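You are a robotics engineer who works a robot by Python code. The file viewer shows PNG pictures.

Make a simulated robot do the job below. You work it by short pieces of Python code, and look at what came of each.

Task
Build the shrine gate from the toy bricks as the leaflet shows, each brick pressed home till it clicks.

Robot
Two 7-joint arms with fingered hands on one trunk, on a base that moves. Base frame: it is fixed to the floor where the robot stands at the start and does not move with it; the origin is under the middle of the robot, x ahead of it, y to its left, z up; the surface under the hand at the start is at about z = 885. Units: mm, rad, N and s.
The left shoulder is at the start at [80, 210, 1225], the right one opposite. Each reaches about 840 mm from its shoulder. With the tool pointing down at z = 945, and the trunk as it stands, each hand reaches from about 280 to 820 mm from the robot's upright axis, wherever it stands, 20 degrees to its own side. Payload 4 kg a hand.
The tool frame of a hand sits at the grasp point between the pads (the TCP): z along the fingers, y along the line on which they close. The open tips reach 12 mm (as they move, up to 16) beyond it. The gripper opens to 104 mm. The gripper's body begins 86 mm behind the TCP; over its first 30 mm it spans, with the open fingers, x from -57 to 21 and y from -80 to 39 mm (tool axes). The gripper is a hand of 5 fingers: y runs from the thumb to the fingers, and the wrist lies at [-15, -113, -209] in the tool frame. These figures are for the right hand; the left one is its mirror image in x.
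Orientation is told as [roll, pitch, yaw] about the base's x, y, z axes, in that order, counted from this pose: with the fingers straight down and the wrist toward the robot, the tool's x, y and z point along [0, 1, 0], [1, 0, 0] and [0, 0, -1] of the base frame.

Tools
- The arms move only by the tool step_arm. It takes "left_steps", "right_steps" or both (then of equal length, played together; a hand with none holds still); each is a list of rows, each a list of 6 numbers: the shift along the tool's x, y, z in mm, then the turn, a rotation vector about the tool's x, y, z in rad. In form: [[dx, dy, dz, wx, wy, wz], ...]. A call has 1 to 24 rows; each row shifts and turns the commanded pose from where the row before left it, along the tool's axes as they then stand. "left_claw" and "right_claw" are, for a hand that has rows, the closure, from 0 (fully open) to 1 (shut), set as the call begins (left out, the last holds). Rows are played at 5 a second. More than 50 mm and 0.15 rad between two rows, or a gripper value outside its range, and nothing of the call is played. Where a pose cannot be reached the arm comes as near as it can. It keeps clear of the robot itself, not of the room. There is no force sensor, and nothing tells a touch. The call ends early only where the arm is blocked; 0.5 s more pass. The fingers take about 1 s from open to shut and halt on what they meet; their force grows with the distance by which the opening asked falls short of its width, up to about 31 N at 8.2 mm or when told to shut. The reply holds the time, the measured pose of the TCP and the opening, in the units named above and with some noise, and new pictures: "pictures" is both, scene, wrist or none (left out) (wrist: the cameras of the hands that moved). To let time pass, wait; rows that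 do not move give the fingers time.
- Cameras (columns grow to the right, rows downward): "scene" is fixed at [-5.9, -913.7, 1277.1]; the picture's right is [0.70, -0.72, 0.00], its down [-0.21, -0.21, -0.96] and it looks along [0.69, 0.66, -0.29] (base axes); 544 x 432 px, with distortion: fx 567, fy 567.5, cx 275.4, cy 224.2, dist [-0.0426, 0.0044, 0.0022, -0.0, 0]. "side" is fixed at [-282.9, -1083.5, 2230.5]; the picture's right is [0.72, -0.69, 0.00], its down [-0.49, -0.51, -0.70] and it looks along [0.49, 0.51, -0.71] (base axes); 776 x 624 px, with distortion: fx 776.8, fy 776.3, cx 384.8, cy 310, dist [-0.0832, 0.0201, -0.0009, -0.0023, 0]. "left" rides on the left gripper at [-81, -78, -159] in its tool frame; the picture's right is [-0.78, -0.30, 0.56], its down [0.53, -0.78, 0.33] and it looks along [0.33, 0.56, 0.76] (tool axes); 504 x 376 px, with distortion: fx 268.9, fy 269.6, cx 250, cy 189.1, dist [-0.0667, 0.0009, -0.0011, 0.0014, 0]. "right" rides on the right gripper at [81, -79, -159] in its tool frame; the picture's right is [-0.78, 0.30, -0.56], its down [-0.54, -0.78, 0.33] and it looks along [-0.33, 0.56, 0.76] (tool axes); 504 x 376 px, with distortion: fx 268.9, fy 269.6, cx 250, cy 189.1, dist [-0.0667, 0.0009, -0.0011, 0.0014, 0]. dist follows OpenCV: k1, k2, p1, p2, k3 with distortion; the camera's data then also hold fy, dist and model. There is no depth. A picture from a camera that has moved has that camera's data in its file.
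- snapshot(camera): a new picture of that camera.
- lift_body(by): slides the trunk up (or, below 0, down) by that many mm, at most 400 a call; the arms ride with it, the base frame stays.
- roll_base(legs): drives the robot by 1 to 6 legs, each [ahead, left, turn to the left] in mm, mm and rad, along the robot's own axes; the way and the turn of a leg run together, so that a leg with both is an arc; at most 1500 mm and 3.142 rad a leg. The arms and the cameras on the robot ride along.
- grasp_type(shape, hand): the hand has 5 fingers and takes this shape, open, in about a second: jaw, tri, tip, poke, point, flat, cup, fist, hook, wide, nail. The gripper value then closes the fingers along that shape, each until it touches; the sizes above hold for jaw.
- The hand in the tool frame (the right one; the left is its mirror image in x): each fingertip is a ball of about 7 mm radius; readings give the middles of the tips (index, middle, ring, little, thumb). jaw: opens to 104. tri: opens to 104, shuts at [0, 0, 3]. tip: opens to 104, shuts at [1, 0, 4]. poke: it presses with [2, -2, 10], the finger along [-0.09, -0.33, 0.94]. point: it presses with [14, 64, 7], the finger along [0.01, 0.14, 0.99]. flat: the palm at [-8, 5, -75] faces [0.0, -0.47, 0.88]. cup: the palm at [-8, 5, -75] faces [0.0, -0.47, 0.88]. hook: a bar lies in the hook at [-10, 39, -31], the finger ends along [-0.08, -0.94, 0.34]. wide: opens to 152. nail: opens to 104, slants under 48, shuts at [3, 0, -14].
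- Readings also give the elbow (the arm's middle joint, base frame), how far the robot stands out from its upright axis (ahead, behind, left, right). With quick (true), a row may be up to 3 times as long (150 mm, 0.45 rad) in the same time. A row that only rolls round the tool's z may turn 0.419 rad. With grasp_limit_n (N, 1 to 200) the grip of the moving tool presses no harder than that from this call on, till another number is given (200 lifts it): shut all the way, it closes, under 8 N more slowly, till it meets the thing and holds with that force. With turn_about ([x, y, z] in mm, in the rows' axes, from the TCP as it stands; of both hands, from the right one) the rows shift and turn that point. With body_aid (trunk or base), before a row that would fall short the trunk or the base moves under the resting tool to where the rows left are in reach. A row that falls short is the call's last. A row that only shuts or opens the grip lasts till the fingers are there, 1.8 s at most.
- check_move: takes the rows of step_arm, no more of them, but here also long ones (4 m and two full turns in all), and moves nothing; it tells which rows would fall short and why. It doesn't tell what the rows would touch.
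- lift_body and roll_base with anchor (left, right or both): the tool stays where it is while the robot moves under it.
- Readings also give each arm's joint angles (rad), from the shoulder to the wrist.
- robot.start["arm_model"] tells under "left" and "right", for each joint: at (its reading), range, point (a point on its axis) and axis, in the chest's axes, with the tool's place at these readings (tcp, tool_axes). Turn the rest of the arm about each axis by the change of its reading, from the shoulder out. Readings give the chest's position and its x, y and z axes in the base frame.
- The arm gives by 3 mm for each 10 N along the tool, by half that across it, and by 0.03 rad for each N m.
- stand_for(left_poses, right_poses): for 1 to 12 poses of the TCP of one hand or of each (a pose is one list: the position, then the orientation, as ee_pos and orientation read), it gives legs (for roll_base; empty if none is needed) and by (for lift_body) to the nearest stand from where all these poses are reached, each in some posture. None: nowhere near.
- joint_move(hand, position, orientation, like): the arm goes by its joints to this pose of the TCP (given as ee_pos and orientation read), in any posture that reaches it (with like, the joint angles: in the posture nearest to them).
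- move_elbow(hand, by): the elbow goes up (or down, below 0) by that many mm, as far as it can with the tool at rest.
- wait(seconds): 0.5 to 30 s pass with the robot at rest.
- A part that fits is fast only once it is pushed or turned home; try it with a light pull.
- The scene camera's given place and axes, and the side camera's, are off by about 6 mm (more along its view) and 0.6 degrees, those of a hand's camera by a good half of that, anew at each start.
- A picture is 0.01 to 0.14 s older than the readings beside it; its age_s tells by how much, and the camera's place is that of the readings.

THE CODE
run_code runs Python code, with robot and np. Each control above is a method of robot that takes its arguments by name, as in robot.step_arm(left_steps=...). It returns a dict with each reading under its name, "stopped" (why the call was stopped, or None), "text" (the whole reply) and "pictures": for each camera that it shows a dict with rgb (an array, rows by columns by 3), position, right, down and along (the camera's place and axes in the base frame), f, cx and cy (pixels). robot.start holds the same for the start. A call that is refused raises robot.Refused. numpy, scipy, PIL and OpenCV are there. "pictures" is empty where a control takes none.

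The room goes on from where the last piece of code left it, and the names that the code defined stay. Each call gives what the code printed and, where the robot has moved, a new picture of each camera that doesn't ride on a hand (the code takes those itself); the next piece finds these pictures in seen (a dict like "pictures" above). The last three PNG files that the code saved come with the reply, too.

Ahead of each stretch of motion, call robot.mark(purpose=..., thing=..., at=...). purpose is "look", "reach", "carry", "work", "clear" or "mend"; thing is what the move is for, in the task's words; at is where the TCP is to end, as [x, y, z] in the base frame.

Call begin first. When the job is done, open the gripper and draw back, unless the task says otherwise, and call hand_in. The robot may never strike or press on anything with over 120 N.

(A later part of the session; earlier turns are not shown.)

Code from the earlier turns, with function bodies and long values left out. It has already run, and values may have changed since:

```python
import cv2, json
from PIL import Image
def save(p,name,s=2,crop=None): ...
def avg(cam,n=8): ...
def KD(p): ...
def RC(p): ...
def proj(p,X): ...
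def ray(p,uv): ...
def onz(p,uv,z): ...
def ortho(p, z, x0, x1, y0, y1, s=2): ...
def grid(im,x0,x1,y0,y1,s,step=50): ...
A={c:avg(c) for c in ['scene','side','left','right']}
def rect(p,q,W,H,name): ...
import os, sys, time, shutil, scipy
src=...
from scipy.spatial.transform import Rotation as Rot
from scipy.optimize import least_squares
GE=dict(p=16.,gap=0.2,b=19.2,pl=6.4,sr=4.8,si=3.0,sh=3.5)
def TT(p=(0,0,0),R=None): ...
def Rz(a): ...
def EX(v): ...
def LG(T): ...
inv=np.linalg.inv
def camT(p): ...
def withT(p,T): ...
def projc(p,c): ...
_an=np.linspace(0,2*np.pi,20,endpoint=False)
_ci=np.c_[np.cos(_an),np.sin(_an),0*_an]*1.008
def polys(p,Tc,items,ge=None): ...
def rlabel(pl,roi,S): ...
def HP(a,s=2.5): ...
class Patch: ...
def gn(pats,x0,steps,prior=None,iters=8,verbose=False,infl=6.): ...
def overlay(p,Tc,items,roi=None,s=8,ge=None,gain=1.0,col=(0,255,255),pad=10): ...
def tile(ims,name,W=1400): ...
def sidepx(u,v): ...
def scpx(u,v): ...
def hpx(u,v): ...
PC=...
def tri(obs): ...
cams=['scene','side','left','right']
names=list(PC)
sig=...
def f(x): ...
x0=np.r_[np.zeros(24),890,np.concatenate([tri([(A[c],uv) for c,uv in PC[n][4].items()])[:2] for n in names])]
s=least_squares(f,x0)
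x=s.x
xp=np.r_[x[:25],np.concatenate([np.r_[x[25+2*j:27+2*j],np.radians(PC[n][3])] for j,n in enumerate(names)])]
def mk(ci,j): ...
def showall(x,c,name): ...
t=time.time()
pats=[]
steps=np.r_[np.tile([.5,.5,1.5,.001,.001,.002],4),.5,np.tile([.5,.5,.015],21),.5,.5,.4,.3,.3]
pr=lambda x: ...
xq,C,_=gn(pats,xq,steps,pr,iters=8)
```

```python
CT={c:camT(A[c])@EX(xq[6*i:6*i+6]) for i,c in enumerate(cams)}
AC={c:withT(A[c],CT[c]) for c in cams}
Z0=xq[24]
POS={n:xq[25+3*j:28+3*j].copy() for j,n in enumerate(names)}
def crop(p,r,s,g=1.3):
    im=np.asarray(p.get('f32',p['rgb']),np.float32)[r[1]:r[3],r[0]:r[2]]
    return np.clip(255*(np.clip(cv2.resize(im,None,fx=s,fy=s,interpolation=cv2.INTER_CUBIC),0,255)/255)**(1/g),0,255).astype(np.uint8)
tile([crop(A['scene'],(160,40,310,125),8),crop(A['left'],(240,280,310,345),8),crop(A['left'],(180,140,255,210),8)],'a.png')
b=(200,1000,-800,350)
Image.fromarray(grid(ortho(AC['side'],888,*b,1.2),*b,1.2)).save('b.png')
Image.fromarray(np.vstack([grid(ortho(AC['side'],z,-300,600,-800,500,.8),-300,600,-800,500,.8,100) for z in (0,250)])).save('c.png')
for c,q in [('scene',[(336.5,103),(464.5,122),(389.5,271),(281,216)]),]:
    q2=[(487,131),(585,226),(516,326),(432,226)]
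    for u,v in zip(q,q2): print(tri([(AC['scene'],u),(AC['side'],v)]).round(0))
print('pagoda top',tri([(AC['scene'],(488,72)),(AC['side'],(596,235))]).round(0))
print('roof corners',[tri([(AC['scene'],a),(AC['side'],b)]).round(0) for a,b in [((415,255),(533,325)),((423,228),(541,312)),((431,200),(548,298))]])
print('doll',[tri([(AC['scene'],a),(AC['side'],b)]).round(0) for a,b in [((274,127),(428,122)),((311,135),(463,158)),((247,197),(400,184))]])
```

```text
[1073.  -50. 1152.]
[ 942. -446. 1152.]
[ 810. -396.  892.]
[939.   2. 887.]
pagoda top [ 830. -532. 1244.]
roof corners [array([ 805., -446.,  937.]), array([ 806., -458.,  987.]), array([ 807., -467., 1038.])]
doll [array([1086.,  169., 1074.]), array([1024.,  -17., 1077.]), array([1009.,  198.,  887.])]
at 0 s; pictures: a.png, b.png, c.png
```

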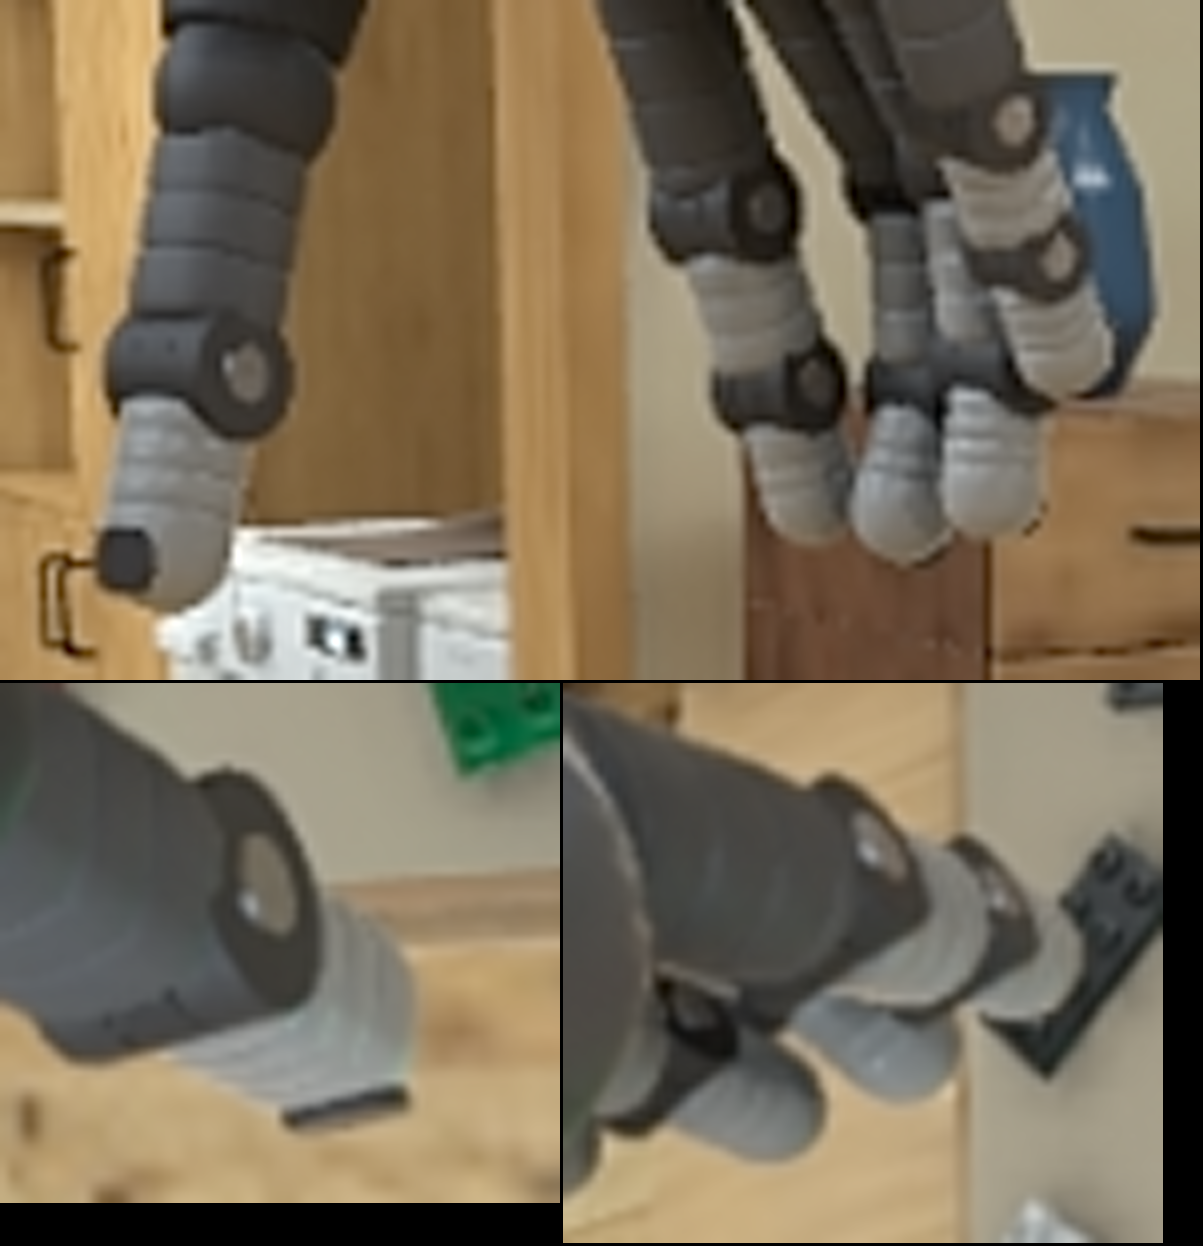

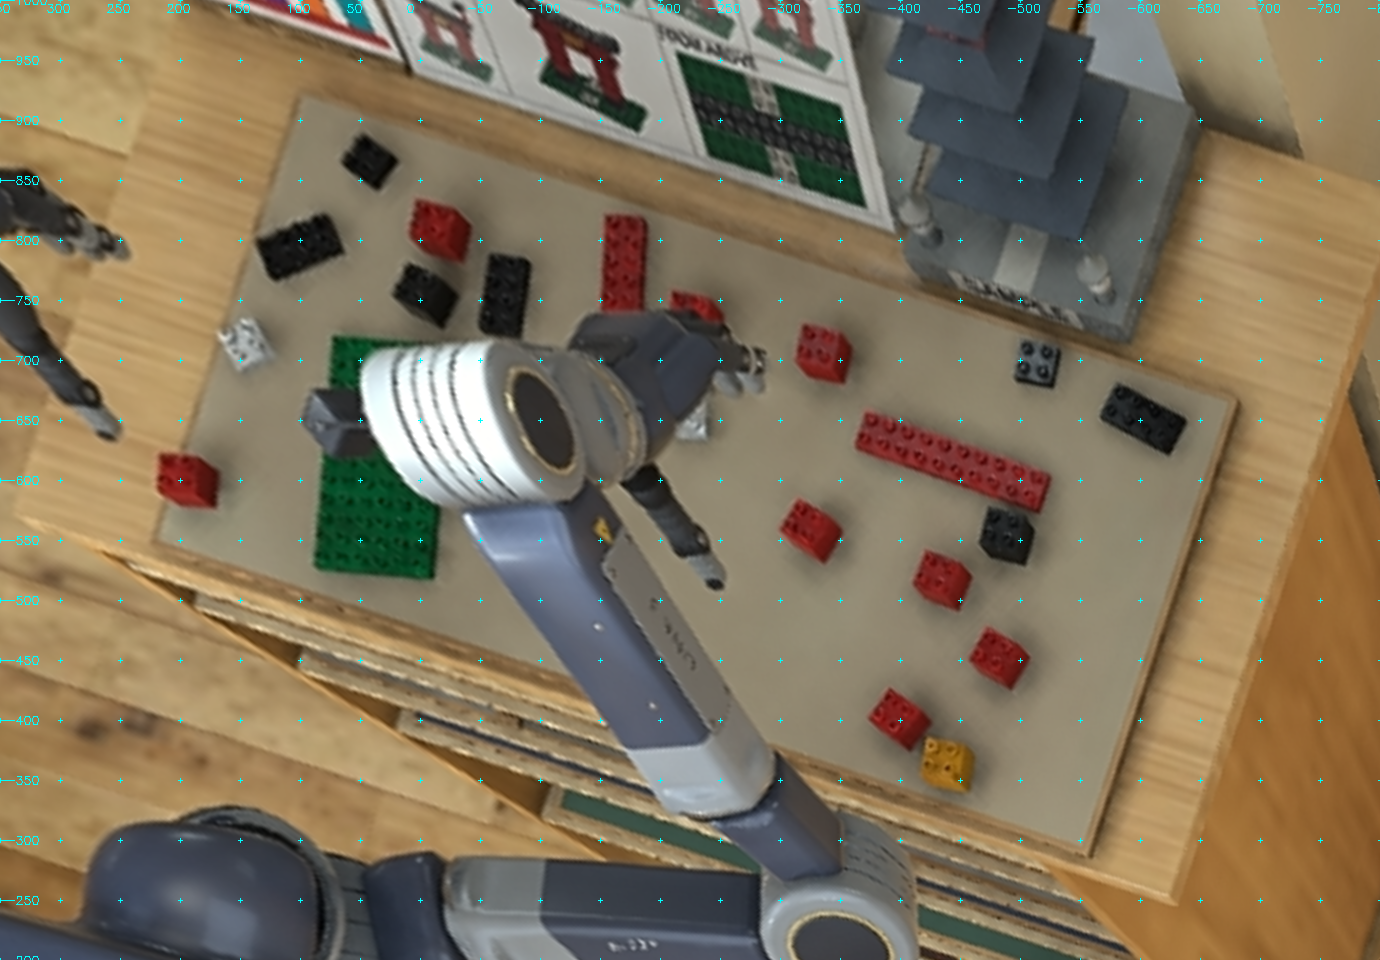

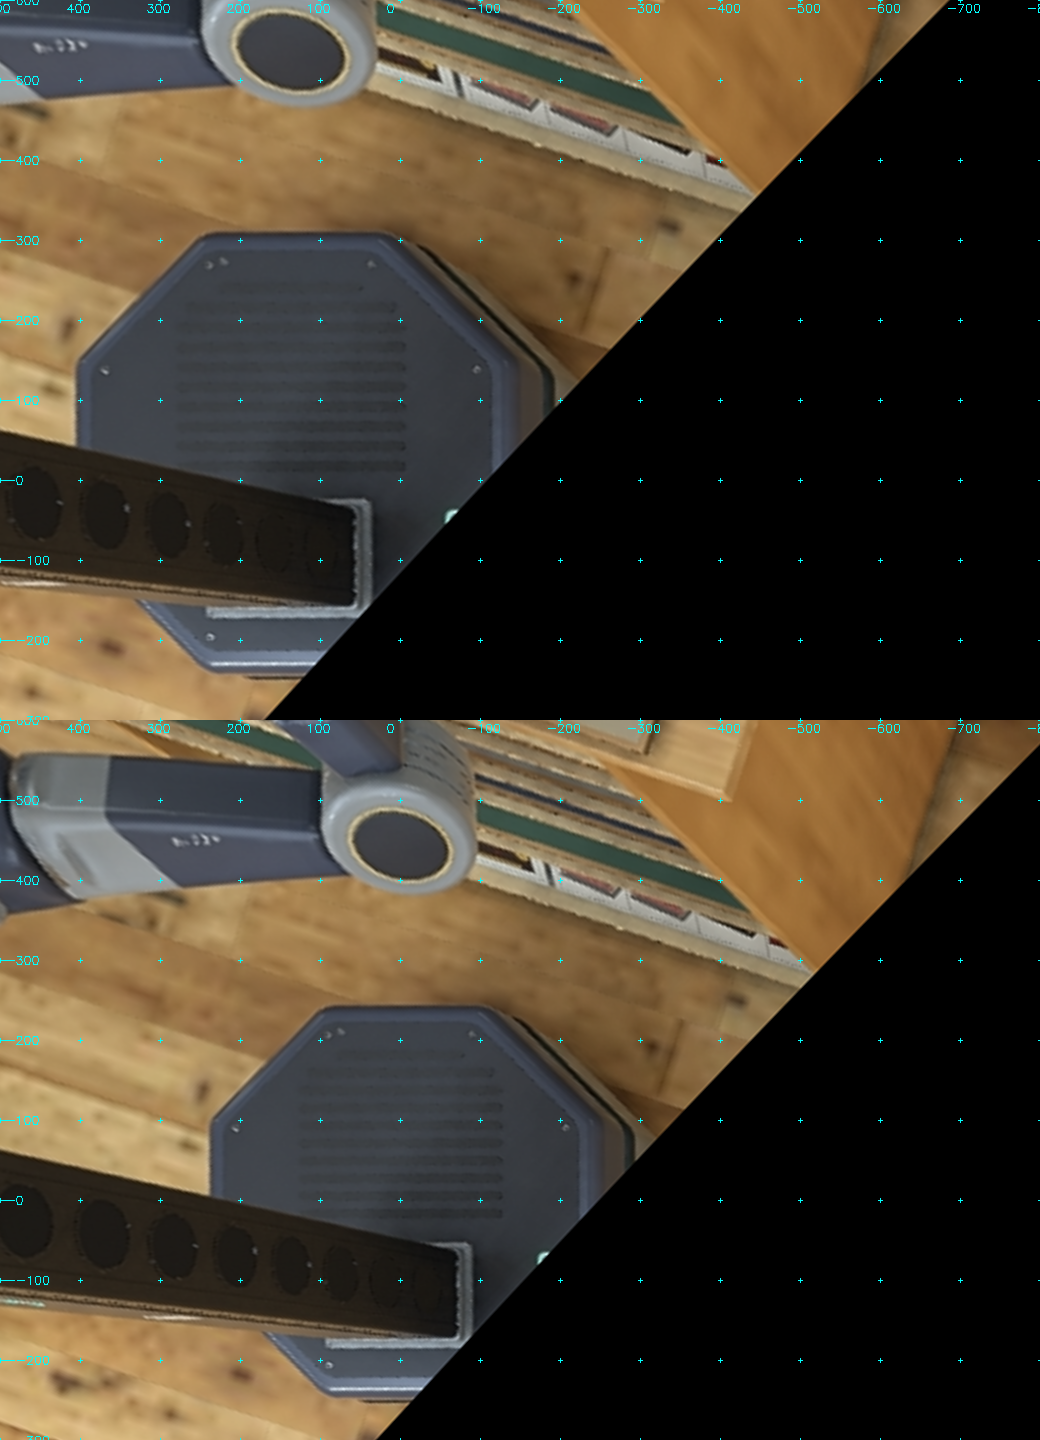

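```python
AM=robot.start['arm_model']
R0=np.array([[0,1,0],[1,0,0],[0,0,-1.]]).T
def poseT(pos,ori): return TT(pos,Rot.from_euler('xyz',ori).as_matrix()@R0)
def down(x,y,z,yawdeg): return poseT([x,y,z],[0,0,np.radians(yawdeg)])
def oriof(T): return Rot.from_matrix(T[:3,:3]@R0.T).as_euler('xyz')
def fk(h,q):
    m=AM[h]; T=np.eye(4); pts=[];axs=[]
    for i in range(7):
        p=np.array(m['point'][i]); a=np.array(m['axis'][i]); a=a/np.linalg.norm(a)
        pts.append(T[:3,:3]@p+T[:3,3]); axs.append(T[:3,:3]@a)
        R=cv2.Rodrigues(a*(q[i]-m['at'][i]))[0]; T=T@TT(p-R@p,R)
    u,s,vt=np.linalg.svd(np.array(m['tool_axes']).T)
    return T@TT(m['tcp'],u@vt),np.array(pts),np.array(axs)
def ik(h,Tg,q0,it=60):
    q=np.array(q0,float); rg=np.array(AM[h]['range']); mid=rg.mean(1); hw=(rg[:,1]-rg[:,0])/2
    for k in range(it):
        T,p,a=fk(h,q); e=np.r_[(Tg[:3,3]-T[:3,3])/300,cv2.Rodrigues(Tg[:3,:3]@T[:3,:3].T)[0].ravel()]
        J=np.r_[np.cross(a,T[:3,3]-p).T/300,a.T]; Jp=J.T@inv(J@J.T+1e-3*np.eye(6))
        u=(q-mid)/hw; dq=Jp@e+(np.eye(7)-Jp@J)@(-0.3*u**5)*(k<it-15)
        q=np.clip(q+dq*min(1,.3/max(abs(dq).max(),1e-9)),rg[:,0]+.02,rg[:,1]-.02)
    T,p,a=fk(h,q); return q,np.linalg.norm(e)*300,p
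BASE=TT([POS['BASE'][0],POS['BASE'][1],Z0],Rz(POS['BASE'][2])); by=np.degrees(POS['BASE'][2])
def onbase(u,v,z): return (BASE@[u,v,z,1])[:3]
def pk(n,k): return down(*POS[n][:2],Z0+12,np.degrees(POS[n][2])+90*k)
tests={'left':[('G1',pk('G1',-1)),('B1',pk('B1',-1)),('B1-0',pk('B1',0)),('R1',pk('R1',0)),('R1-',pk('R1',-1)),('R2',pk('R2',-1)),('R2-0',pk('R2',0)),('R3',pk('R3',0)),('R4',pk('R4',0)),('K4a',pk('K4a',1)),('K4b',pk('K4b',-1)),('K2a',pk('K2a',0)),('L1',pk('L1',-1))]+
 [('pl%d,%d,%d'%(u,z,y),down(*onbase(u,0,z),by+y)) for u,z,y in [(48,20,-90),(48,20,0),(0,100,-90),(80,150,-90),(-64,150,-90)]],
'right':[('G2',pk('G2',1)),('B2',pk('B2',1)),('B2-0',pk('B2',0)),('R3',pk('R3',0)),('R4',pk('R4',0)),('R5',pk('R5',1)),('R6',pk('R6',1)),('R7',pk('R7',1)),('R8',pk('R8',1)),('R8-0',pk('R8',0)),('Y',pk('Y',1)),('Y0',pk('Y',0)),('L1',pk('L1',1)),('L2',pk('L2',-1)),('K4c',pk('K4c',-1)),('K2b',pk('K2b',1)),('K2b0',pk('K2b',0)),('K4b',pk('K4b',1))]+
 [('pl%d,%d,%d'%(u,z,y),down(*onbase(u,0,z),by+y)) for u,z,y in [(-48,20,90),(48,20,0),(48,20,90),(0,100,90),(0,150,90),(-80,150,90)]]}
def evalstand(bx,by_,th,dz):
    Ch=inv(TT([bx,by_,1225+dz],Rz(th))@TT([3,0,0]))
    for h in tests:
        for n,T in tests[h]:
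            q,e,p=ik(h,Ch@T,AM[h]['at']); print(h,n,'err %.0f'%e,'reach %.0f'%np.linalg.norm(p[5]-p[1]),q.round(2),'elb z %.0f'%(p[3][2]+1225+dz))
th=np.radians(-18.5); n_=np.array([np.cos(th),np.sin(th)]); t_=np.array([-np.sin(th),np.cos(th)])
b_=100*n_+50*t_; print(b_); evalstand(*b_,th,0)
```

```text
[110.69759834  15.68571712]
left G1 err 0 reach 425 [ 1.13  0.94 -1.21  1.44  1.26 -1.26 -0.65] elb z 1042
left B1 err 0 reach 574 [ 0.32  1.25 -1.04  0.47  1.6  -1.57 -1.66] elb z 1123
left B1-0 err 0 reach 431 [ 0.66  0.99 -1.25  1.41  0.65 -1.16  0.48] elb z 1055
left R1 err 0 reach 246 [ 1.53  1.27 -1.93  2.17  0.54 -1.13  1.12] elb z 1142
left R1- err 0 reach 385 [ 1.43  1.07 -1.48  1.62  1.67 -1.43 -1.21] elb z 1078
left R2 err 28 reach 599 [ 0.12  1.39 -0.74  0.05  1.39 -1.45 -1.72] elb z 1158
left R2-0 err 0 reach 481 [ 0.47  1.07 -1.19  1.16  0.56 -1.17  0.7 ] elb z 1074
left R3 err 0 reach 540 [-0.15  1.19 -1.14  0.77  0.46 -1.21  1.03] elb z 1106
left R4 err 14 reach 599 [-0.75  1.44 -1.03  0.05  0.55 -0.88  0.92] elb z 1176
left K4a err 0 reach 452 [ 0.67  1.08 -1.32  1.3   0.42 -1.46  1.26] elb z 1081
left K4b err 0 reach 557 [ 0.29  1.19 -0.98  0.64  1.48 -1.34 -1.24] elb z 1102
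left K2a err 0 reach 535 [ 0.52  1.13 -1.02  0.82  0.99 -0.99 -0.18] elb z 1088
left L1 err 0 reach 568 [ 0.06  1.21 -0.9   0.54  1.37 -1.2  -1.05] elb z 1107
left pl48,20,-90 err 0 reach 445 [ 0.84  1.07 -1.29  1.34  1.54 -1.32 -0.97] elb z 1076
left pl48,20,0 err 0 reach 344 [ 0.8   1.04 -1.53  1.79  0.46 -1.46  1.17] elb z 1071
left pl0,100,-90 err 0 reach 386 [ 0.94  1.23 -1.31  1.61  1.67 -1.35 -0.74] elb z 1121
left pl80,150,-90 err 0 reach 466 [ 0.74  1.38 -1.17  1.23  1.75 -1.47 -0.88] elb z 1160
left pl-64,150,-90 err 0 reach 323 [ 1.04  1.33 -1.27  1.87  1.76 -1.37 -0.53] elb z 1149
right G2 err 0 reach 563 [ 0.19  1.23 -1.07  0.58  1.62 -1.54 -1.58] elb z 1116
right B2 err 0 reach 583 [ 0.62  1.29 -1.08  0.36  1.62 -1.71 -1.92] elb z 1135
right B2-0 err 0 reach 427 [ 1.03  0.84 -1.04  1.43  0.74 -1.21 -0.  ] elb z 1019
right R3 err 0 reach 496 [ 0.22  1.08 -1.15  1.07  0.55 -1.14  0.69] elb z 1079
right R4 err 0 reach 487 [ 0.46  1.04 -1.11  1.12  0.64 -1.1   0.43] elb z 1067
right R5 err 0 reach 460 [ 0.85  1.06 -1.27  1.27  1.56 -1.36 -1.09] elb z 1076
right R6 err 0 reach 511 [ 0.93  1.19 -1.29  0.98  1.75 -1.55 -1.54] elb z 1108
right R7 err 0 reach 490 [ 1.18  1.17 -1.33  1.1   1.75 -1.55 -1.51] elb z 1104
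right R8 err 0 reach 388 [ 1.47  1.05 -1.46  1.6   1.65 -1.45 -1.21] elb z 1074
right R8-0 err 0 reach 249 [ 1.    0.06 -0.61  2.15  0.09 -1.56 -0.06] elb z 925
right Y err 0 reach 436 [ 1.4   1.25 -1.59  1.39  1.9  -1.6  -1.73] elb z 1133
right Y0 err 0 reach 285 [ 1.11  0.18 -0.36  2.02  0.56 -1.72 -0.67] elb z 927
right L1 err 189 reach 599 [-0.34  1.55 -0.76  0.05  1.45 -1.45 -1.95] elb z 1206
right L2 err 0 reach 447 [ 0.81  0.94 -1.11  1.33  0.64 -1.16  0.32] elb z 1042
right K4c err 0 reach 560 [ 0.63  1.17 -0.87  0.62  0.79 -0.95 -0.  ] elb z 1097
right K2b err 440 reach 599 [-0.03  1.73 -0.85  0.05  1.38 -1.62 -2.51] elb z 1262
right K2b0 err 0 reach 557 [ 0.52  1.16 -0.9   0.64  0.91 -0.96 -0.19] elb z 1096
right K4b err 149 reach 599 [-0.48  1.55 -0.71  0.05  1.44 -1.3  -1.75] elb z 1205
right pl-48,20,90 err 0 reach 473 [-0.02  1.07 -1.19  1.2   1.41 -1.23 -0.79] elb z 1076
right pl48,20,0 err 0 reach 486 [-0.25  1.16 -1.3   1.12  0.52 -1.31  1.12] elb z 1102
right pl48,20,90 err 0 reach 563 [-0.28  1.21 -0.94  0.58  1.44 -1.28 -1.15] elb z 1110
right pl0,100,90 err 0 reach 509 [-0.11  1.29 -1.1   0.99  1.54 -1.34 -0.84] elb z 1133
right pl0,150,90 err 0 reach 509 [-0.11  1.39 -1.08  0.99  1.6  -1.4  -0.79] elb z 1163
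right pl-80,150,90 err 0 reach 434 [ 0.04  1.35 -1.19  1.4   1.6  -1.34 -0.53] elb z 1154
at 0 s; pictures: none, as the robot has not moved
```

```python
GE.update(b=19.2,pl=6.4,sh=4.5,sr=4.7,si=2.9)
def dist2(n,pt):
    nx,ny=PC[n][:2]; l=Rz(POS[n][2])[:2,:2].T@(pt-POS[n][:2]); d=np.maximum(abs(l)-[nx*8,ny*8],0); return np.linalg.norm(d)
order=[('G1','left'),('G2','right'),('B2','right'),('B1','left'),('R1','left'),('R5','right'),('R6','right'),('R2','left'),('R3','left'),('R7','right'),('L2','right'),('R4','right'),('R8','right'),('Y','right'),('L1','left'),('K4a','left'),('K4b','left'),('K4c','right'),('K2b','right'),('K2a','left')]
left=set(names)
for n,h in order:
    left.discard(n); sg=1 if h=='right' else -1; out=[]
    for k in (-1,0,1):
        if PC[n][0]>2 and k==0: continue
        yw=POS[n][2]+k*np.pi/2; ty=np.array([np.cos(yw),np.sin(yw)]); tx=np.array([-np.sin(yw),np.cos(yw)])
        pts=[POS[n][:2]+tx*a*sg+ty*b for a,b in [(8.5,29),(-8.5,29),(2.5,-30)]]
        d=min((dist2(m,p)-8,m) for m in left for p in pts); out.append((round(np.degrees(yw)),round(d[0],1),d[1]))
    print(n,h,out)
def pl6(T): return np.r_[T[:3,3],oriof(T)].round(3).tolist()
L=[pl6(T) for n,T in tests['left'] if n in ('G1','B1-0','B1','R1','R2-0','R3','K4a','K4b','K2a','L1')]
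R=[pl6(T) for n,T in tests['right'] if n in ('G2','B2-0','R4','R5','R6','R8','Y','L2','K4c','K2b0','pl0,150,90')]
print(robot.stand_for(left_poses=L,right_poses=R))
```

```text
G1 left [(-61, np.float64(24.8), 'K4a'), (29, np.float64(27.5), 'K4a'), (119, np.float64(30.0), 'K4a')]
G2 right [(-91, np.float64(5.0), 'L1'), (-1, np.float64(20.4), 'R3'), (89, np.float64(5.8), 'L1')]
B2 right [(-105, np.float64(17.0), 'L2'), (-15, np.float64(-6.8), 'L2'), (75, np.float64(16.7), 'L2')]
B1 left [(-118, np.float64(4.4), 'K4b'), (-28, np.float64(-0.9), 'BASE'), (62, np.float64(5.4), 'K4b')]
R1 left [(-95, np.float64(67.3), 'BASE'), (-5, np.float64(87.8), 'BASE'), (85, np.float64(66.3), 'BASE')]
R5 right [(-120, np.float64(60.9), 'R6'), (-30, np.float64(42.7), 'L2'), (60, np.float64(61.7), 'R6')]
R6 right [(-111, np.float64(21.3), 'R7'), (-21, np.float64(45.5), 'L2'), (69, np.float64(24.3), 'R7')]
R2 left [(-104, np.float64(2.5), 'K4b'), (-14, np.float64(30.8), 'K4b'), (76, np.float64(3.8), 'K4b')]
R3 left [(-103, np.float64(10.7), 'L1'), (-13, np.float64(37.4), 'L1'), (77, np.float64(10.6), 'L1')]
R7 right [(-120, np.float64(61.2), 'Y'), (-30, np.float64(39.7), 'R8'), (60, np.float64(53.0), 'R8')]
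L2 right [(-19, np.float64(46.8), 'K2b'), (161, np.float64(48.0), 'K2b')]
R4 right [(-102, np.float64(116.6), 'K2b'), (-12, np.float64(136.6), 'K2b'), (78, np.float64(117.0), 'K2b')]
R8 right [(-125, np.float64(-1.2), 'Y'), (-35, np.float64(29.5), 'Y'), (55, np.float64(-4.7), 'Y')]
Y right [(-100, np.float64(289.1), 'K4c'), (-10, np.float64(275.9), 'K4c'), (80, np.float64(299.2), 'K4c')]
L1 left [(-93, np.float64(44.0), 'K4b'), (87, np.float64(43.9), 'K4b')]
K4a left [(-158, np.float64(43.5), 'BASE'), (22, np.float64(42.0), 'BASE')]
K4b left [(-99, np.float64(38.4), 'BASE'), (81, np.float64(32.7), 'BASE')]
K4c right [(-28, np.float64(70.3), 'K2b'), (152, np.float64(64.2), 'K2b')]
K2b right [(-102, np.float64(447.0), 'BASE'), (-12, np.float64(469.3), 'BASE'), (78, np.float64(446.1), 'BASE')]
K2a left [(-126, np.float64(116.1), 'BASE'), (-36, np.float64(111.4), 'BASE'), (54, np.float64(125.1), 'BASE')]
{'stopped': None, 'text': 'legs: None\nby: None', 'legs': None, 'by': None, 'pictures': {}}
at 0 s; pictures: scene, side
```

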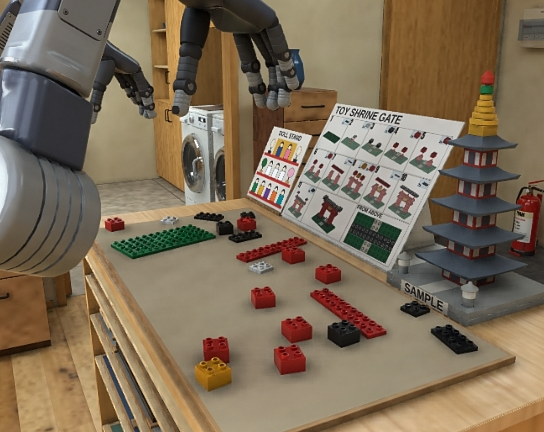

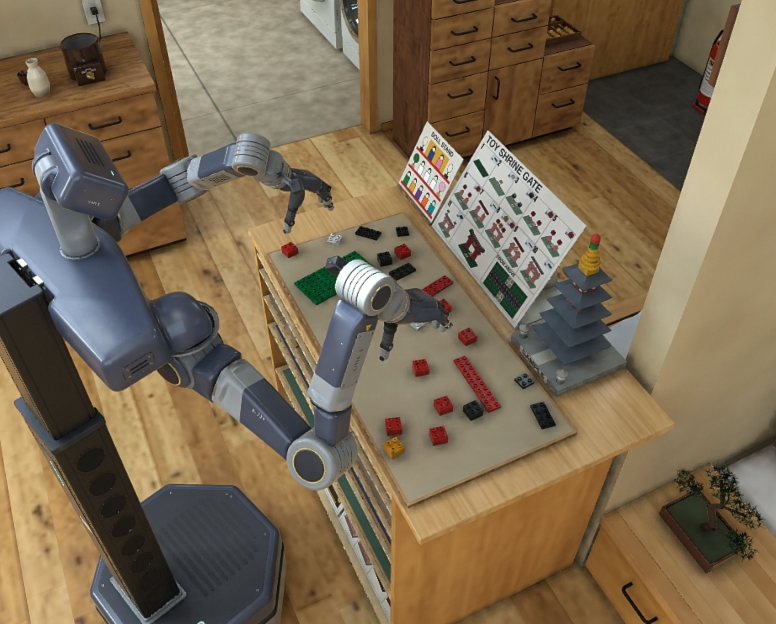

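```python
TL=dict(tests['left']);TR=dict(tests['right'])
for l,r in [(['K2a'],[]),([],['K4c']),([],['K2b0']),([],['B2']),(['B1'],[]),(['L1'],[]),(['K2a'],['K4c']),(['K2a','R1'],['K4c','R8']),(['G1','pl48,20,-90'],['G2','pl0,100,90'])]:
    kw={}
    if l: kw['left_poses']=[pl6(TL[n]) for n in l]
    if r: kw['right_poses']=[pl6(TR[n]) for n in r]
    print(l,r,robot.stand_for(**kw)['text'].replace('\n',' '))
S0=robot.start
def meas(r,h): return poseT(r[h+'_ee_pos'],r[h+'_orientation'])
# same relative poses as from the planned stand, tested from here
Tb=TT([110,16,0],Rz(th))
for h,D in (('left',TL),('right',TR)):
    for n in D:
        if n in ('R2','K2b') or (h,n) in [('right','L1'),('right','K4b'),('left','R4')]: continue
        d=LG(inv(meas(S0,h))@inv(Tb)@D[n])
        print(h,n,robot.check_move(**{h+'_steps':[d.tolist()]})['text'].replace('\n',' ')[:330])
```

```text
rame): [[664.0, 151.0, 906.0], [667.0, 168.0, 905.0], [671.0, 185.0, 909.0], [671.0, 200.0, 928.0], [549.0, 176.0, 907.0]]
left R1 every row is in reach left fingertips at the last pose, as now bent (base frame): [[459.0, 311.0, 906.0], [456.0, 328.0, 905.0], [453.0, 345.0, 909.0], [446.0, 358.0, 928.0], [344.0, 289.0, 907.0]]
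left R1- every row is in reach left fingertips at the last pose, as now bent (base frame): [[409.0, 245.0, 906.0], [426.0, 248.0, 905.0], [442.0, 252.0, 909.0], [456.0, 258.0, 928.0], [387.0, 361.0, 906.0]]
left R2-0 every row is in reach left fingertips at the last pose, as now bent (base frame): [[720.0, 171.0, 906.0], [719.0, 188.0, 905.0], [719.0, 205.0, 909.0], [715.0, 219.0, 928.0], [603.0, 167.0, 907.0]]
left R3 every row is in reach left fingertips at the last pose, as now bent (base frame): [[715.0, -50.0, 907.0], [715.0, -33.0, 905.0], [714.0, -16.0, 909.0], [710.0, -1.0, 928.0], [598.0, -55.0, 907.0]]
left K4a every row is in reach left fingertips at the last pose, as now bent (base frame): [[664.0, 317.0, 906.0], [654.0, 331.0, 905.0], [643.0, 345.0, 909.0], [631.0, 354.0, 928.0], [571.0, 246.0, 907.0]]
left K4b every row is in reach left fingertips at the last pose, as now bent (base frame): [[635.0, 53.0, 906.0], [652.0, 55.0, 905.0], [669.0, 57.0, 909.0], [683.0, 62.0, 928.0], [621.0, 169.0, 907.0]]
left K2a every row is in reach left fingertips at the last pose, as now bent (base frame): [[754.0, 229.0, 906.0], [760.0, 244.0, 905.0], [766.0, 260.0, 909.0], [768.0, 276.0, 928.0], [644.0, 269.0, 907.0]]
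left L1 every row is in reach left fingertips at the last pose, as now bent (base frame): [[657.0, -43.0, 906.0], [673.0, -39.0, 905.0], [690.0, -36.0, 910.0], [704.0, -29.0, 928.0], [631.0, 72.0, 907.0]]
left pl48,20,-90 every row is in reach left fingertips at the last pose, as now bent (base frame): [[527.0, 117.0, 914.0], [544.0, 121.0, 913.0], [560.0, 124.0, 917.0], [574.0, 130.0, 936.0], [505.0, 233.0, 915.0]]
left pl48,20,0 every row is in reach left fingertips at the last pose, as now bent (base frame): [[577.0, 183.0, 914.0], [574.0, 200.0, 913.0], [571.0, 217.0, 917.0], [564.0, 231.0, 936.0], [462.0, 161.0, 915.0]]
left pl0,100,-90 every row is in reach left fingertips at the last pose, as now bent (base frame): [[480.0, 106.0, 994.0], [497.0, 109.0, 993.0], [514.0, 112.0, 997.0], [528.0, 119.0, 1016.0], [458.0, 221.0, 995.0]]
left pl80,150,-90 every row is in reach left fingertips at the last pose, as now bent (base frame): [[558.0, 125.0, 1044.0], [575.0, 128.0, 1043.0], [592.0, 131.0, 1047.0], [605.0, 138.0, 1066.0], [536.0, 240.0, 1045.0]]
left pl-64,150,-90 every row is in reach left fingertips at the last pose, as now bent (base frame): [[418.0, 91.0, 1044.0], [435.0, 94.0, 1043.0], [452.0, 97.0, 1047.0], [465.0, 104.0, 1066.0], [396.0, 206.0, 1045.0]]
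right G2 every row is in reach right fingertips at the last pose, as now bent (base frame): [[561.0, -11.0, 906.0], [577.0, -5.0, 905.0], [593.0, 0.0, 909.0], [608.0, 3.0, 928.0], [601.0, -121.0, 907.0]]
right B2 every row is in reach right fingertips at the last pose, as now bent (base frame): [[561.0, -292.0, 906.0], [578.0, -290.0, 905.0], [595.0, -289.0, 909.0], [610.0, -290.0, 928.0], [575.0, -408.0, 907.0]]
right B2-0 every row is in reach right fingertips at the last pose, as now bent (base frame): [[628.0, -339.0, 906.0], [630.0, -356.0, 905.0], [632.0, -373.0, 909.0], [631.0, -388.0, 928.0], [512.0, -353.0, 907.0]]
right R3 every row is in reach right fingertips at the last pose, as now bent (base frame): [[714.0, -38.0, 906.0], [717.0, -55.0, 905.0], [719.0, -72.0, 909.0], [718.0, -87.0, 928.0], [598.0, -55.0, 907.0]]
right R4 every row is in reach right fingertips at the last pose, as now bent (base frame): [[722.0, -147.0, 906.0], [725.0, -164.0, 905.0], [727.0, -181.0, 909.0], [727.0, -196.0, 928.0], [607.0, -165.0, 907.0]]
right R5 every row is in reach right fingertips at the last pose, as now bent (base frame): [[530.0, -138.0, 906.0], [547.0, -140.0, 905.0], [563.0, -144.0, 909.0], [578.0, -149.0, 928.0], [512.0, -253.0, 907.0]]
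right R6 every row is in reach right fingertips at the last pose, as now bent (base frame): [[516.0, -252.0, 906.0], [533.0, -252.0, 905.0], [550.0, -253.0, 909.0], [565.0, -255.0, 928.0], [517.0, -369.0, 907.0]]
right R7 every row is in reach right fingertips at the last pose, as now bent (base frame): [[479.0, -317.0, 906.0], [496.0, -320.0, 905.0], [512.0, -323.0, 909.0], [526.0, -328.0, 928.0], [462.0, -433.0, 907.0]]
right R8 every row is in reach right fingertips at the last pose, as now bent (base frame): [[410.0, -256.0, 906.0], [427.0, -260.0, 905.0], [443.0, -265.0, 909.0], [457.0, -271.0, 928.0], [383.0, -370.0, 907.0]]
right R8-0 every row is in reach right fingertips at the last pose, as now bent (base frame): [[457.0, -324.0, 906.0], [453.0, -341.0, 905.0], [448.0, -357.0, 909.0], [442.0, -371.0, 928.0], [343.0, -297.0, 907.0]]
right Y every row is in reach right fingertips at the last pose, as now bent (base frame): [[363.0, -306.0, 906.0], [379.0, -303.0, 905.0], [396.0, -301.0, 909.0], [411.0, -300.0, 928.0], [386.0, -421.0, 907.0]]
right Y0 every row is in reach right fingertips at the last pose, as now bent (base frame): [[434.0, -349.0, 906.0], [437.0, -365.0, 905.0], [439.0, -382.0, 909.0], [440.0, -397.0, 928.0], [319.0, -371.0, 907.0]]
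right L2 every row is in reach right fingertips at the last pose, as now bent (base frame): [[677.0, -278.0, 906.0], [677.0, -295.0, 905.0], [677.0, -312.0, 909.0], [675.0, -327.0, 928.0], [560.0, -282.0, 907.0]]
right K4c every row is in reach right fingertips at the last pose, as now bent (base frame): [[760.0, -425.0, 907.0], [758.0, -442.0, 906.0], [755.0, -459.0, 910.0], [751.0, -473.0, 929.0], [644.0, -411.0, 907.0]]
right K2b0 every row is in reach right fingertips at the last pose, as now bent (base frame): [[774.0, -311.0, 906.0], [777.0, -327.0, 906.0], [779.0, -344.0, 910.0], [779.0, -359.0, 929.0], [659.0, -331.0, 907.0]]
right pl-48,20,90 right hand would fall short: row 1 (row 1: the arm would meet the other arm; short by 127.0 mm and 0.349 rad; another posture of the arm reaches the last pose; with body_aid the robot looks for a place from which the rows are in reach) right fingertips at the last pose, as now bent (base frame): [[406.0, 207.0, 913.0], [422.0, 2
right pl48,20,0 every row is in reach right fingertips at the last pose, as now bent (base frame): [[574.0, 195.0, 914.0], [579.0, 178.0, 913.0], [583.0, 162.0, 917.0], [584.0, 147.0, 936.0], [462.0, 161.0, 915.0]]
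right pl48,20,90 right hand would fall short: row 1 (row 1: the arm would meet the other arm; short by 136.0 mm and 0.349 rad; another posture of the arm reaches the last pose; with body_aid the robot looks for a place from which the rows are in reach) right fingertips at the last pose, as now bent (base frame): [[499.0, 230.0, 913.0], [516.0, 2
right pl0,100,90 right hand would fall short: row 1 (row 1: the arm would meet the other arm; short by 150.0 mm and 0.401 rad; the last pose is in reach with the trunk moved by 50.0 mm; with body_aid the robot looks for a place from which the rows are in reach) right fingertips at the last pose, as now bent (base frame): [[453.0, 219.0, 993.0], 
right pl0,150,90 right hand would fall short: row 1 (row 1: the arm would meet the other arm; short by 145.0 mm and 0.401 rad; the last pose is in reach with the trunk moved by 100.0 mm; with body_aid the robot looks for a place from which the rows are in reach) right fingertips at the last pose, as now bent (base frame): [[453.0, 219.0, 1043.0]
right pl-80,150,90 right hand would fall short: row 1 (row 1: the arm would meet the other arm; short by 80.0 mm and 0.227 rad; the last pose is in reach with the trunk moved by 50.0 mm; with body_aid the robot looks for a place from which the rows are in reach) right fingertips at the last pose, as now bent (base frame): [[375.0, 200.0, 1043.0],
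at 0 s; pictures: scene, side
```

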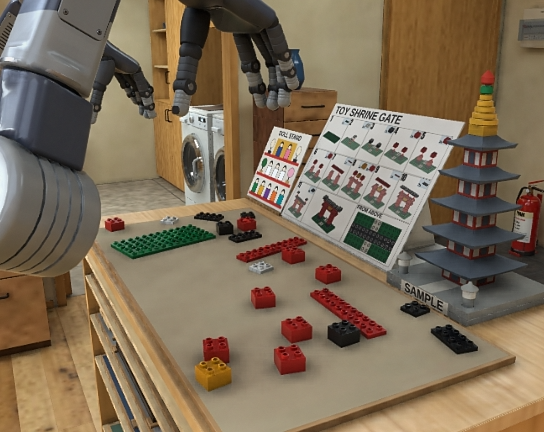

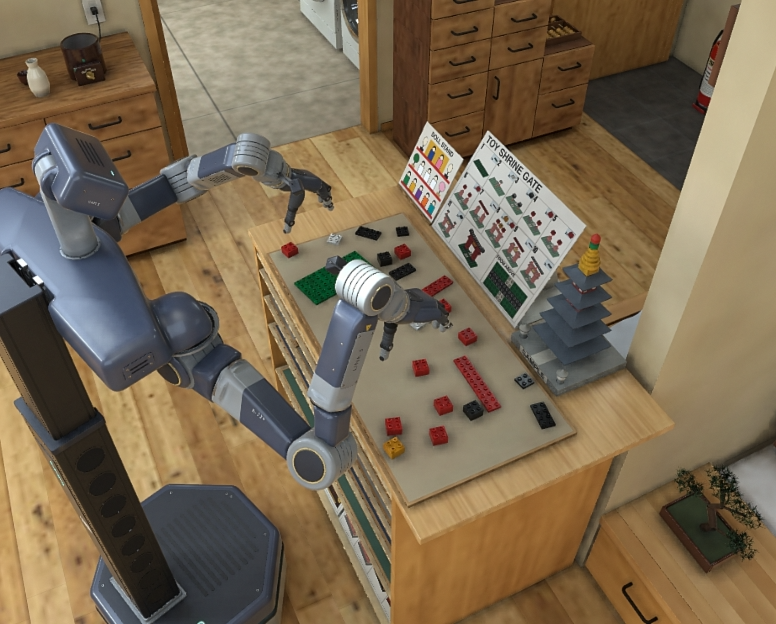

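```python
LAST={}; VIEWS=[]
def upd(r):
    global LAST
    if 'left_ee_pos' in r: LAST=r
    if r.get('stopped'): print('STOPPED',r['stopped'])
    return r
def show(h):
    print(h,LAST[h+'_ee_pos'],np.degrees(LAST[h+'_orientation']).round(2),'w',LAST[h+'_grip_width'],'t',LAST['time'])
def look(cam,n=6,tag=''):
    p=avg(cam,n); p['cam']=cam; p['tag']=tag; p['read']={k:v for k,v in LAST.items() if k not in('pictures','text')}
    VIEWS.append(p); p['i']=len(VIEWS)-1; return p
upd(S0)
for c in ('left','right'):
    p=A[c]; p['cam']=c;p['tag']='start';p['read']={k:v for k,v in S0.items() if k not in('pictures','text')}; VIEWS.append(p); p['i']=len(VIEWS)-1
robot.mark(purpose='reach',thing='grey 2x2 plate (step 2)',at=[703,132,910])
r=upd(robot.roll_base(legs=[[106.5,33.5,-0.323]])); print(r['text'])
r=upd(robot.grasp_type(shape='tri',hand='left')); print(r['text'])
vl=look('left',tag='stand'); vr=look('right',tag='stand')
save(vl,'a.png',2.5); save(vr,'b.png',2.5)
```

```text
time: 1.9
left_ee_pos: [595.6, -162.0, 1162.8]
left_orientation: [0.002, 0.003, -0.322]
left_grip_width: 103.8
left_shape: jaw
left_fingertips: [[-6.8, 57.6, 3.0], [10.8, 58.9, 4.4], [28.0, 59.9, -0.1], [44.0, 57.0, -19.4], [0.5, -58.6, 1.7]]
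left_joint angles: [0.066, 1.531, -0.956, 1.504, 0.784, -1.951, 1.054]
left_elbow: [546.4, 126.8, 1202.3]
right_ee_pos: [331.0, -534.6, 1218.0]
right_orientation: [0.003, 0.004, -0.323]
right_grip_width: 103.6
right_shape: jaw
right_fingertips: [[6.9, 57.9, 3.1], [-10.6, 58.8, 3.4], [-27.9, 59.5, -0.2], [-43.0, 56.0, -19.2], [-0.3, -59.2, 2.0]]
right_joint angles: [1.353, 1.421, -0.483, 1.653, 1.335, -2.014, 0.058]
right_elbow: [79.2, -499.7, 1164.7]
trunk travel left (down, up): [-600.0, 240.0]
robot x, y, heading: [111.0, 13.1, -0.321]
stands out: [594.0, 270.0, 312.0, 558.0]
chest position: [112.7, 13.5, 1224.2]
chest axes: [[0.9481, -0.3178, -0.0034], [0.3178, 0.9481, 0.0014], [0.0028, -0.0024, 1.0]]
time: 2.8
left_ee_pos: [593.6, -161.9, 1163.6]
left_orientation: [0.002, 0.002, -0.322]
left_grip_width: 102.1
left_shape: tri
left_fingertips: [[-9.6, 57.9, 3.1], [9.7, 59.1, 3.8], [25.0, -8.1, -51.1], [36.8, -8.8, -55.1], [0.5, -58.6, 1.7]]
left_joint angles: [0.068, 1.529, -0.956, 1.506, 0.782, -1.951, 1.054]
left_elbow: [546.4, 126.8, 1202.3]
right_ee_pos: [329.7, -534.3, 1219.2]
right_orientation: [0.001, 0.002, -0.323]
right_grip_width: 103.6
right_shape: jaw
right_fingertips: [[6.9, 57.9, 3.1], [-10.6, 58.8, 3.4], [-27.9, 59.5, -0.2], [-43.0, 56.0, -19.2], [-0.3, -59.2, 2.0]]
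right_joint angles: [1.354, 1.421, -0.482, 1.655, 1.335, -2.014, 0.058]
right_elbow: [79.2, -499.7, 1164.7]
trunk travel left (down, up): [-600.0, 240.0]
robot x, y, heading: [111.1, 13.2, -0.321]
stands out: [593.0, 270.0, 312.0, 558.0]
chest position: [111.1, 12.8, 1224.8]
chest axes: [[0.9481, -0.318, -0.0023], [0.318, 0.9481, 0.0014], [0.0017, -0.0021, 1.0]]
at 3 s; pictures: scene, side, a.png, b.png
```

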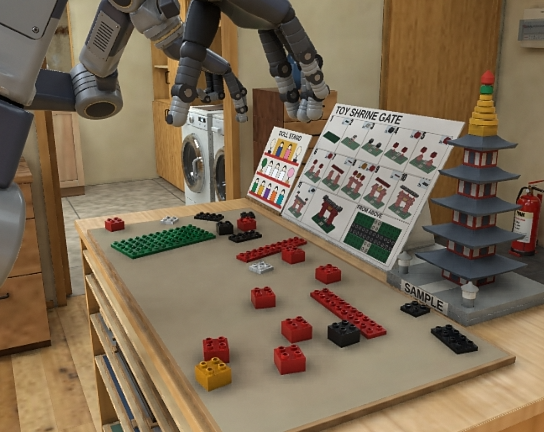

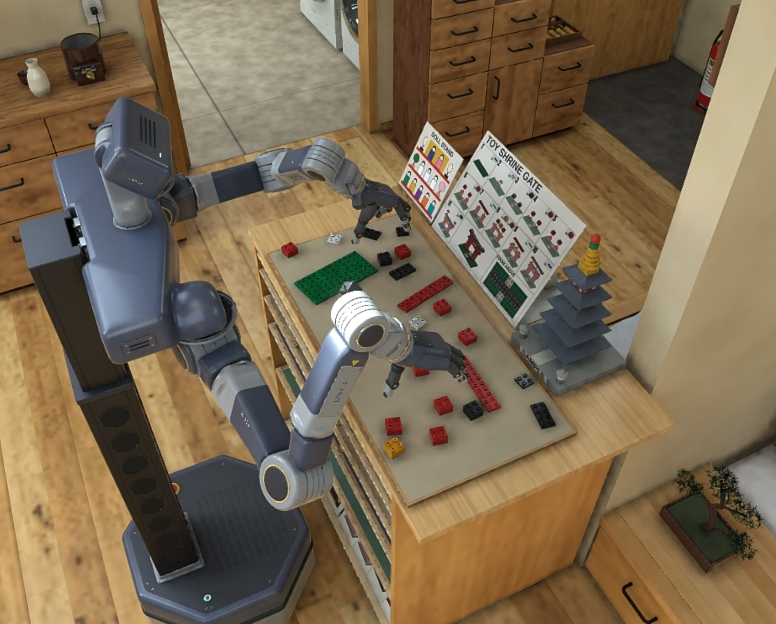

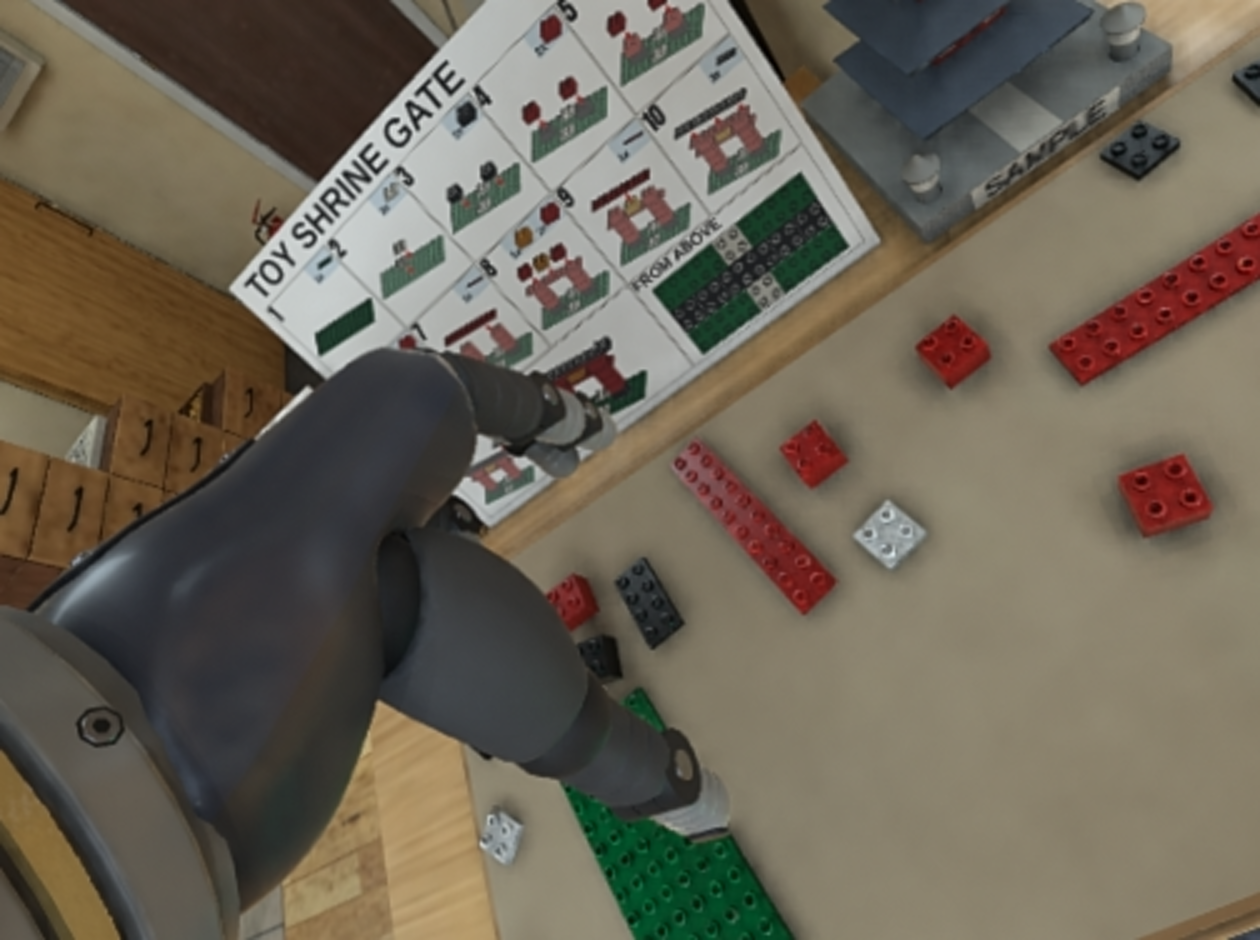

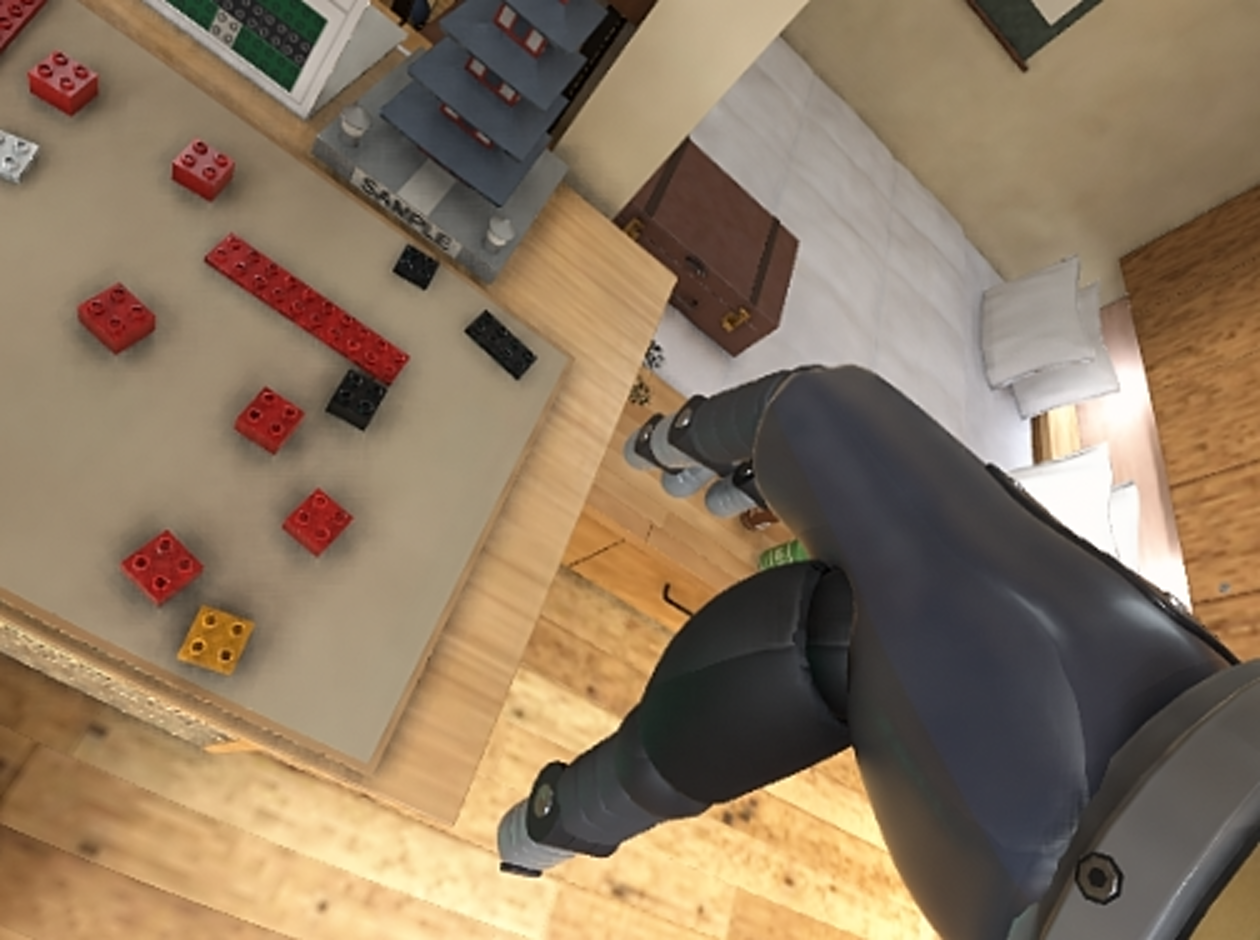

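```python
from scipy.spatial.transform import Slerp
CMD={h:meas(LAST,h) for h in ('left','right')}
def curve(pts,rad=40):
    """polyline with rounded corners"""
    pts=[np.array(p,float) for p in pts]; out=[pts[0]]
    for a,b,c in zip(pts,pts[1:],pts[2:]):
        la=np.linalg.norm(a-b); lc=np.linalg.norm(c-b)
        if la<1e-6 or lc<1e-6: continue
        p=b+(a-b)/la*min(rad,la*.5); q=b+(c-b)/lc*min(rad,lc*.5)
        for t in np.linspace(0,1,12): out.append((1-t)**2*p+2*t*(1-t)*b+t*t*q)
    out.append(pts[-1]); return np.array(out)
def plan(T0,T1,via=(),v=42,w=0.13,n=None,rad=60,turn=(0,1)):
    c=curve([T0[:3,3],*via,T1[:3,3]],rad); s=np.r_[0,np.cumsum(np.linalg.norm(np.diff(c,axis=0),axis=1)+1e-9)]
    rv=Rot.from_matrix(T0[:3,:3].T@T1[:3,:3]).as_rotvec(); ang=np.linalg.norm(rv)
    N=n or 1
    while True:
        wt=np.minimum(1,np.minimum(np.arange(N)+.8,N-np.arange(N)-.4)/2.2); f=np.r_[0,np.cumsum(wt)/wt.sum()]
        g=np.clip((f-turn[0])/(turn[1]-turn[0]),0,1)
        if (np.diff(f).max()*s[-1]<=v and np.diff(g).max()*ang<=w): break
        N+=1
    return [TT([np.interp(a*s[-1],s,c[:,k]) for k in range(3)],T0[:3,:3]@Rot.from_rotvec(rv*b).as_matrix()) for a,b in zip(f[1:],g[1:])]
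def rows_of(T0,Ts):
    out=[]
    for T in Ts: out.append(LG(inv(T0)@T).tolist()); T0=T
    return out
def play(h,Ts,claw=None,check=True,**kw):
    for i in range(0,len(Ts),24):
        rows=rows_of(CMD[h],Ts[i:i+24])
        if check:
            t=robot.check_move(**{h+'_steps':rows})['text']
            if 'every row is in reach' not in t: print(t[:400]); raise RuntimeError('not in reach')
        a={h+'_steps':rows}; a.update(kw)
        if claw is not None: a[h+'_claw']=float(claw)
        r=upd(robot.step_arm(**a)); CMD[h]=Ts[i:i+24][-1].copy()
        if r.get('stopped'): print(r['text']); raise RuntimeError('stopped')
    return r
def err(h):
    M=meas(LAST,h); return np.r_[M[:3,3]-CMD[h][:3,3],np.degrees(Rot.from_matrix(M[:3,:3]@CMD[h][:3,:3].T).as_rotvec())].round(2)
def go(h,T,via=(),claw=None,limit=None,**kw):
    ex={} if limit is None else dict(grasp_limit_n=limit)
    r=play(h,plan(CMD[h],T,via,**kw),claw,**ex); show(h); print('  meas-cmd',err(h)); return r
robot.mark(purpose='reach',thing='grey 2x2 plate (step 2)',at=[703,132,908])
r=go('left',down(*POS['G1'][:2],Z0+65,np.degrees(POS['G1'][2])-90),via=[[*POS['G1'][:2],Z0+130]],claw=0.55)
print(r['text'])
v=look('left',tag='hoverG1'); save(v,'a.png',2.5)
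```

```text
left [704.9, 131.8, 962.0] [ -0.29   0.17 -61.25] w 45.7 t 6.3
  meas-cmd [ 1.46 -0.4  -0.08  0.01  0.33 -0.09]
time: 6.3
left_ee_pos: [704.9, 131.8, 962.0]
left_orientation: [-0.005, 0.003, -1.069]
left_grip_width: 45.7
left_shape: tri
left_fingertips: [[-8.9, 29.7, 3.8], [9.2, 30.0, 4.2], [25.2, -6.6, -54.9], [35.7, -8.5, -62.7], [0.1, -30.9, 3.2]]
left_joint angles: [1.065, 0.974, -1.023, 1.478, 1.244, -1.429, -0.599]
left_elbow: [419.4, 367.5, 1047.6]
right_ee_pos: [330.6, -533.9, 1219.8]
right_orientation: [0.001, 0.002, -0.323]
right_grip_width: 103.6
right_shape: jaw
right_fingertips: [[6.9, 57.9, 3.1], [-10.6, 58.8, 3.4], [-27.9, 59.5, -0.2], [-43.0, 56.0, -19.2], [-0.3, -59.2, 2.0]]
right_joint angles: [1.353, 1.421, -0.483, 1.651, 1.333, -2.012, 0.056]
right_elbow: [79.2, -499.7, 1164.7]
left joints allow a turn about the tool's z of: [2.269, -1.92]
trunk travel left (down, up): [-600.0, 240.0]
robot x, y, heading: [111.1, 13.2, -0.321]
stands out: [587.0, 270.0, 496.0, 557.0]
chest position: [111.5, 13.9, 1224.1]
chest axes: [[0.9481, -0.3179, -0.0021], [0.3179, 0.9481, 0.0004], [0.0019, -0.001, 1.0]]
at 6 s; pictures: scene, side, a.png
```

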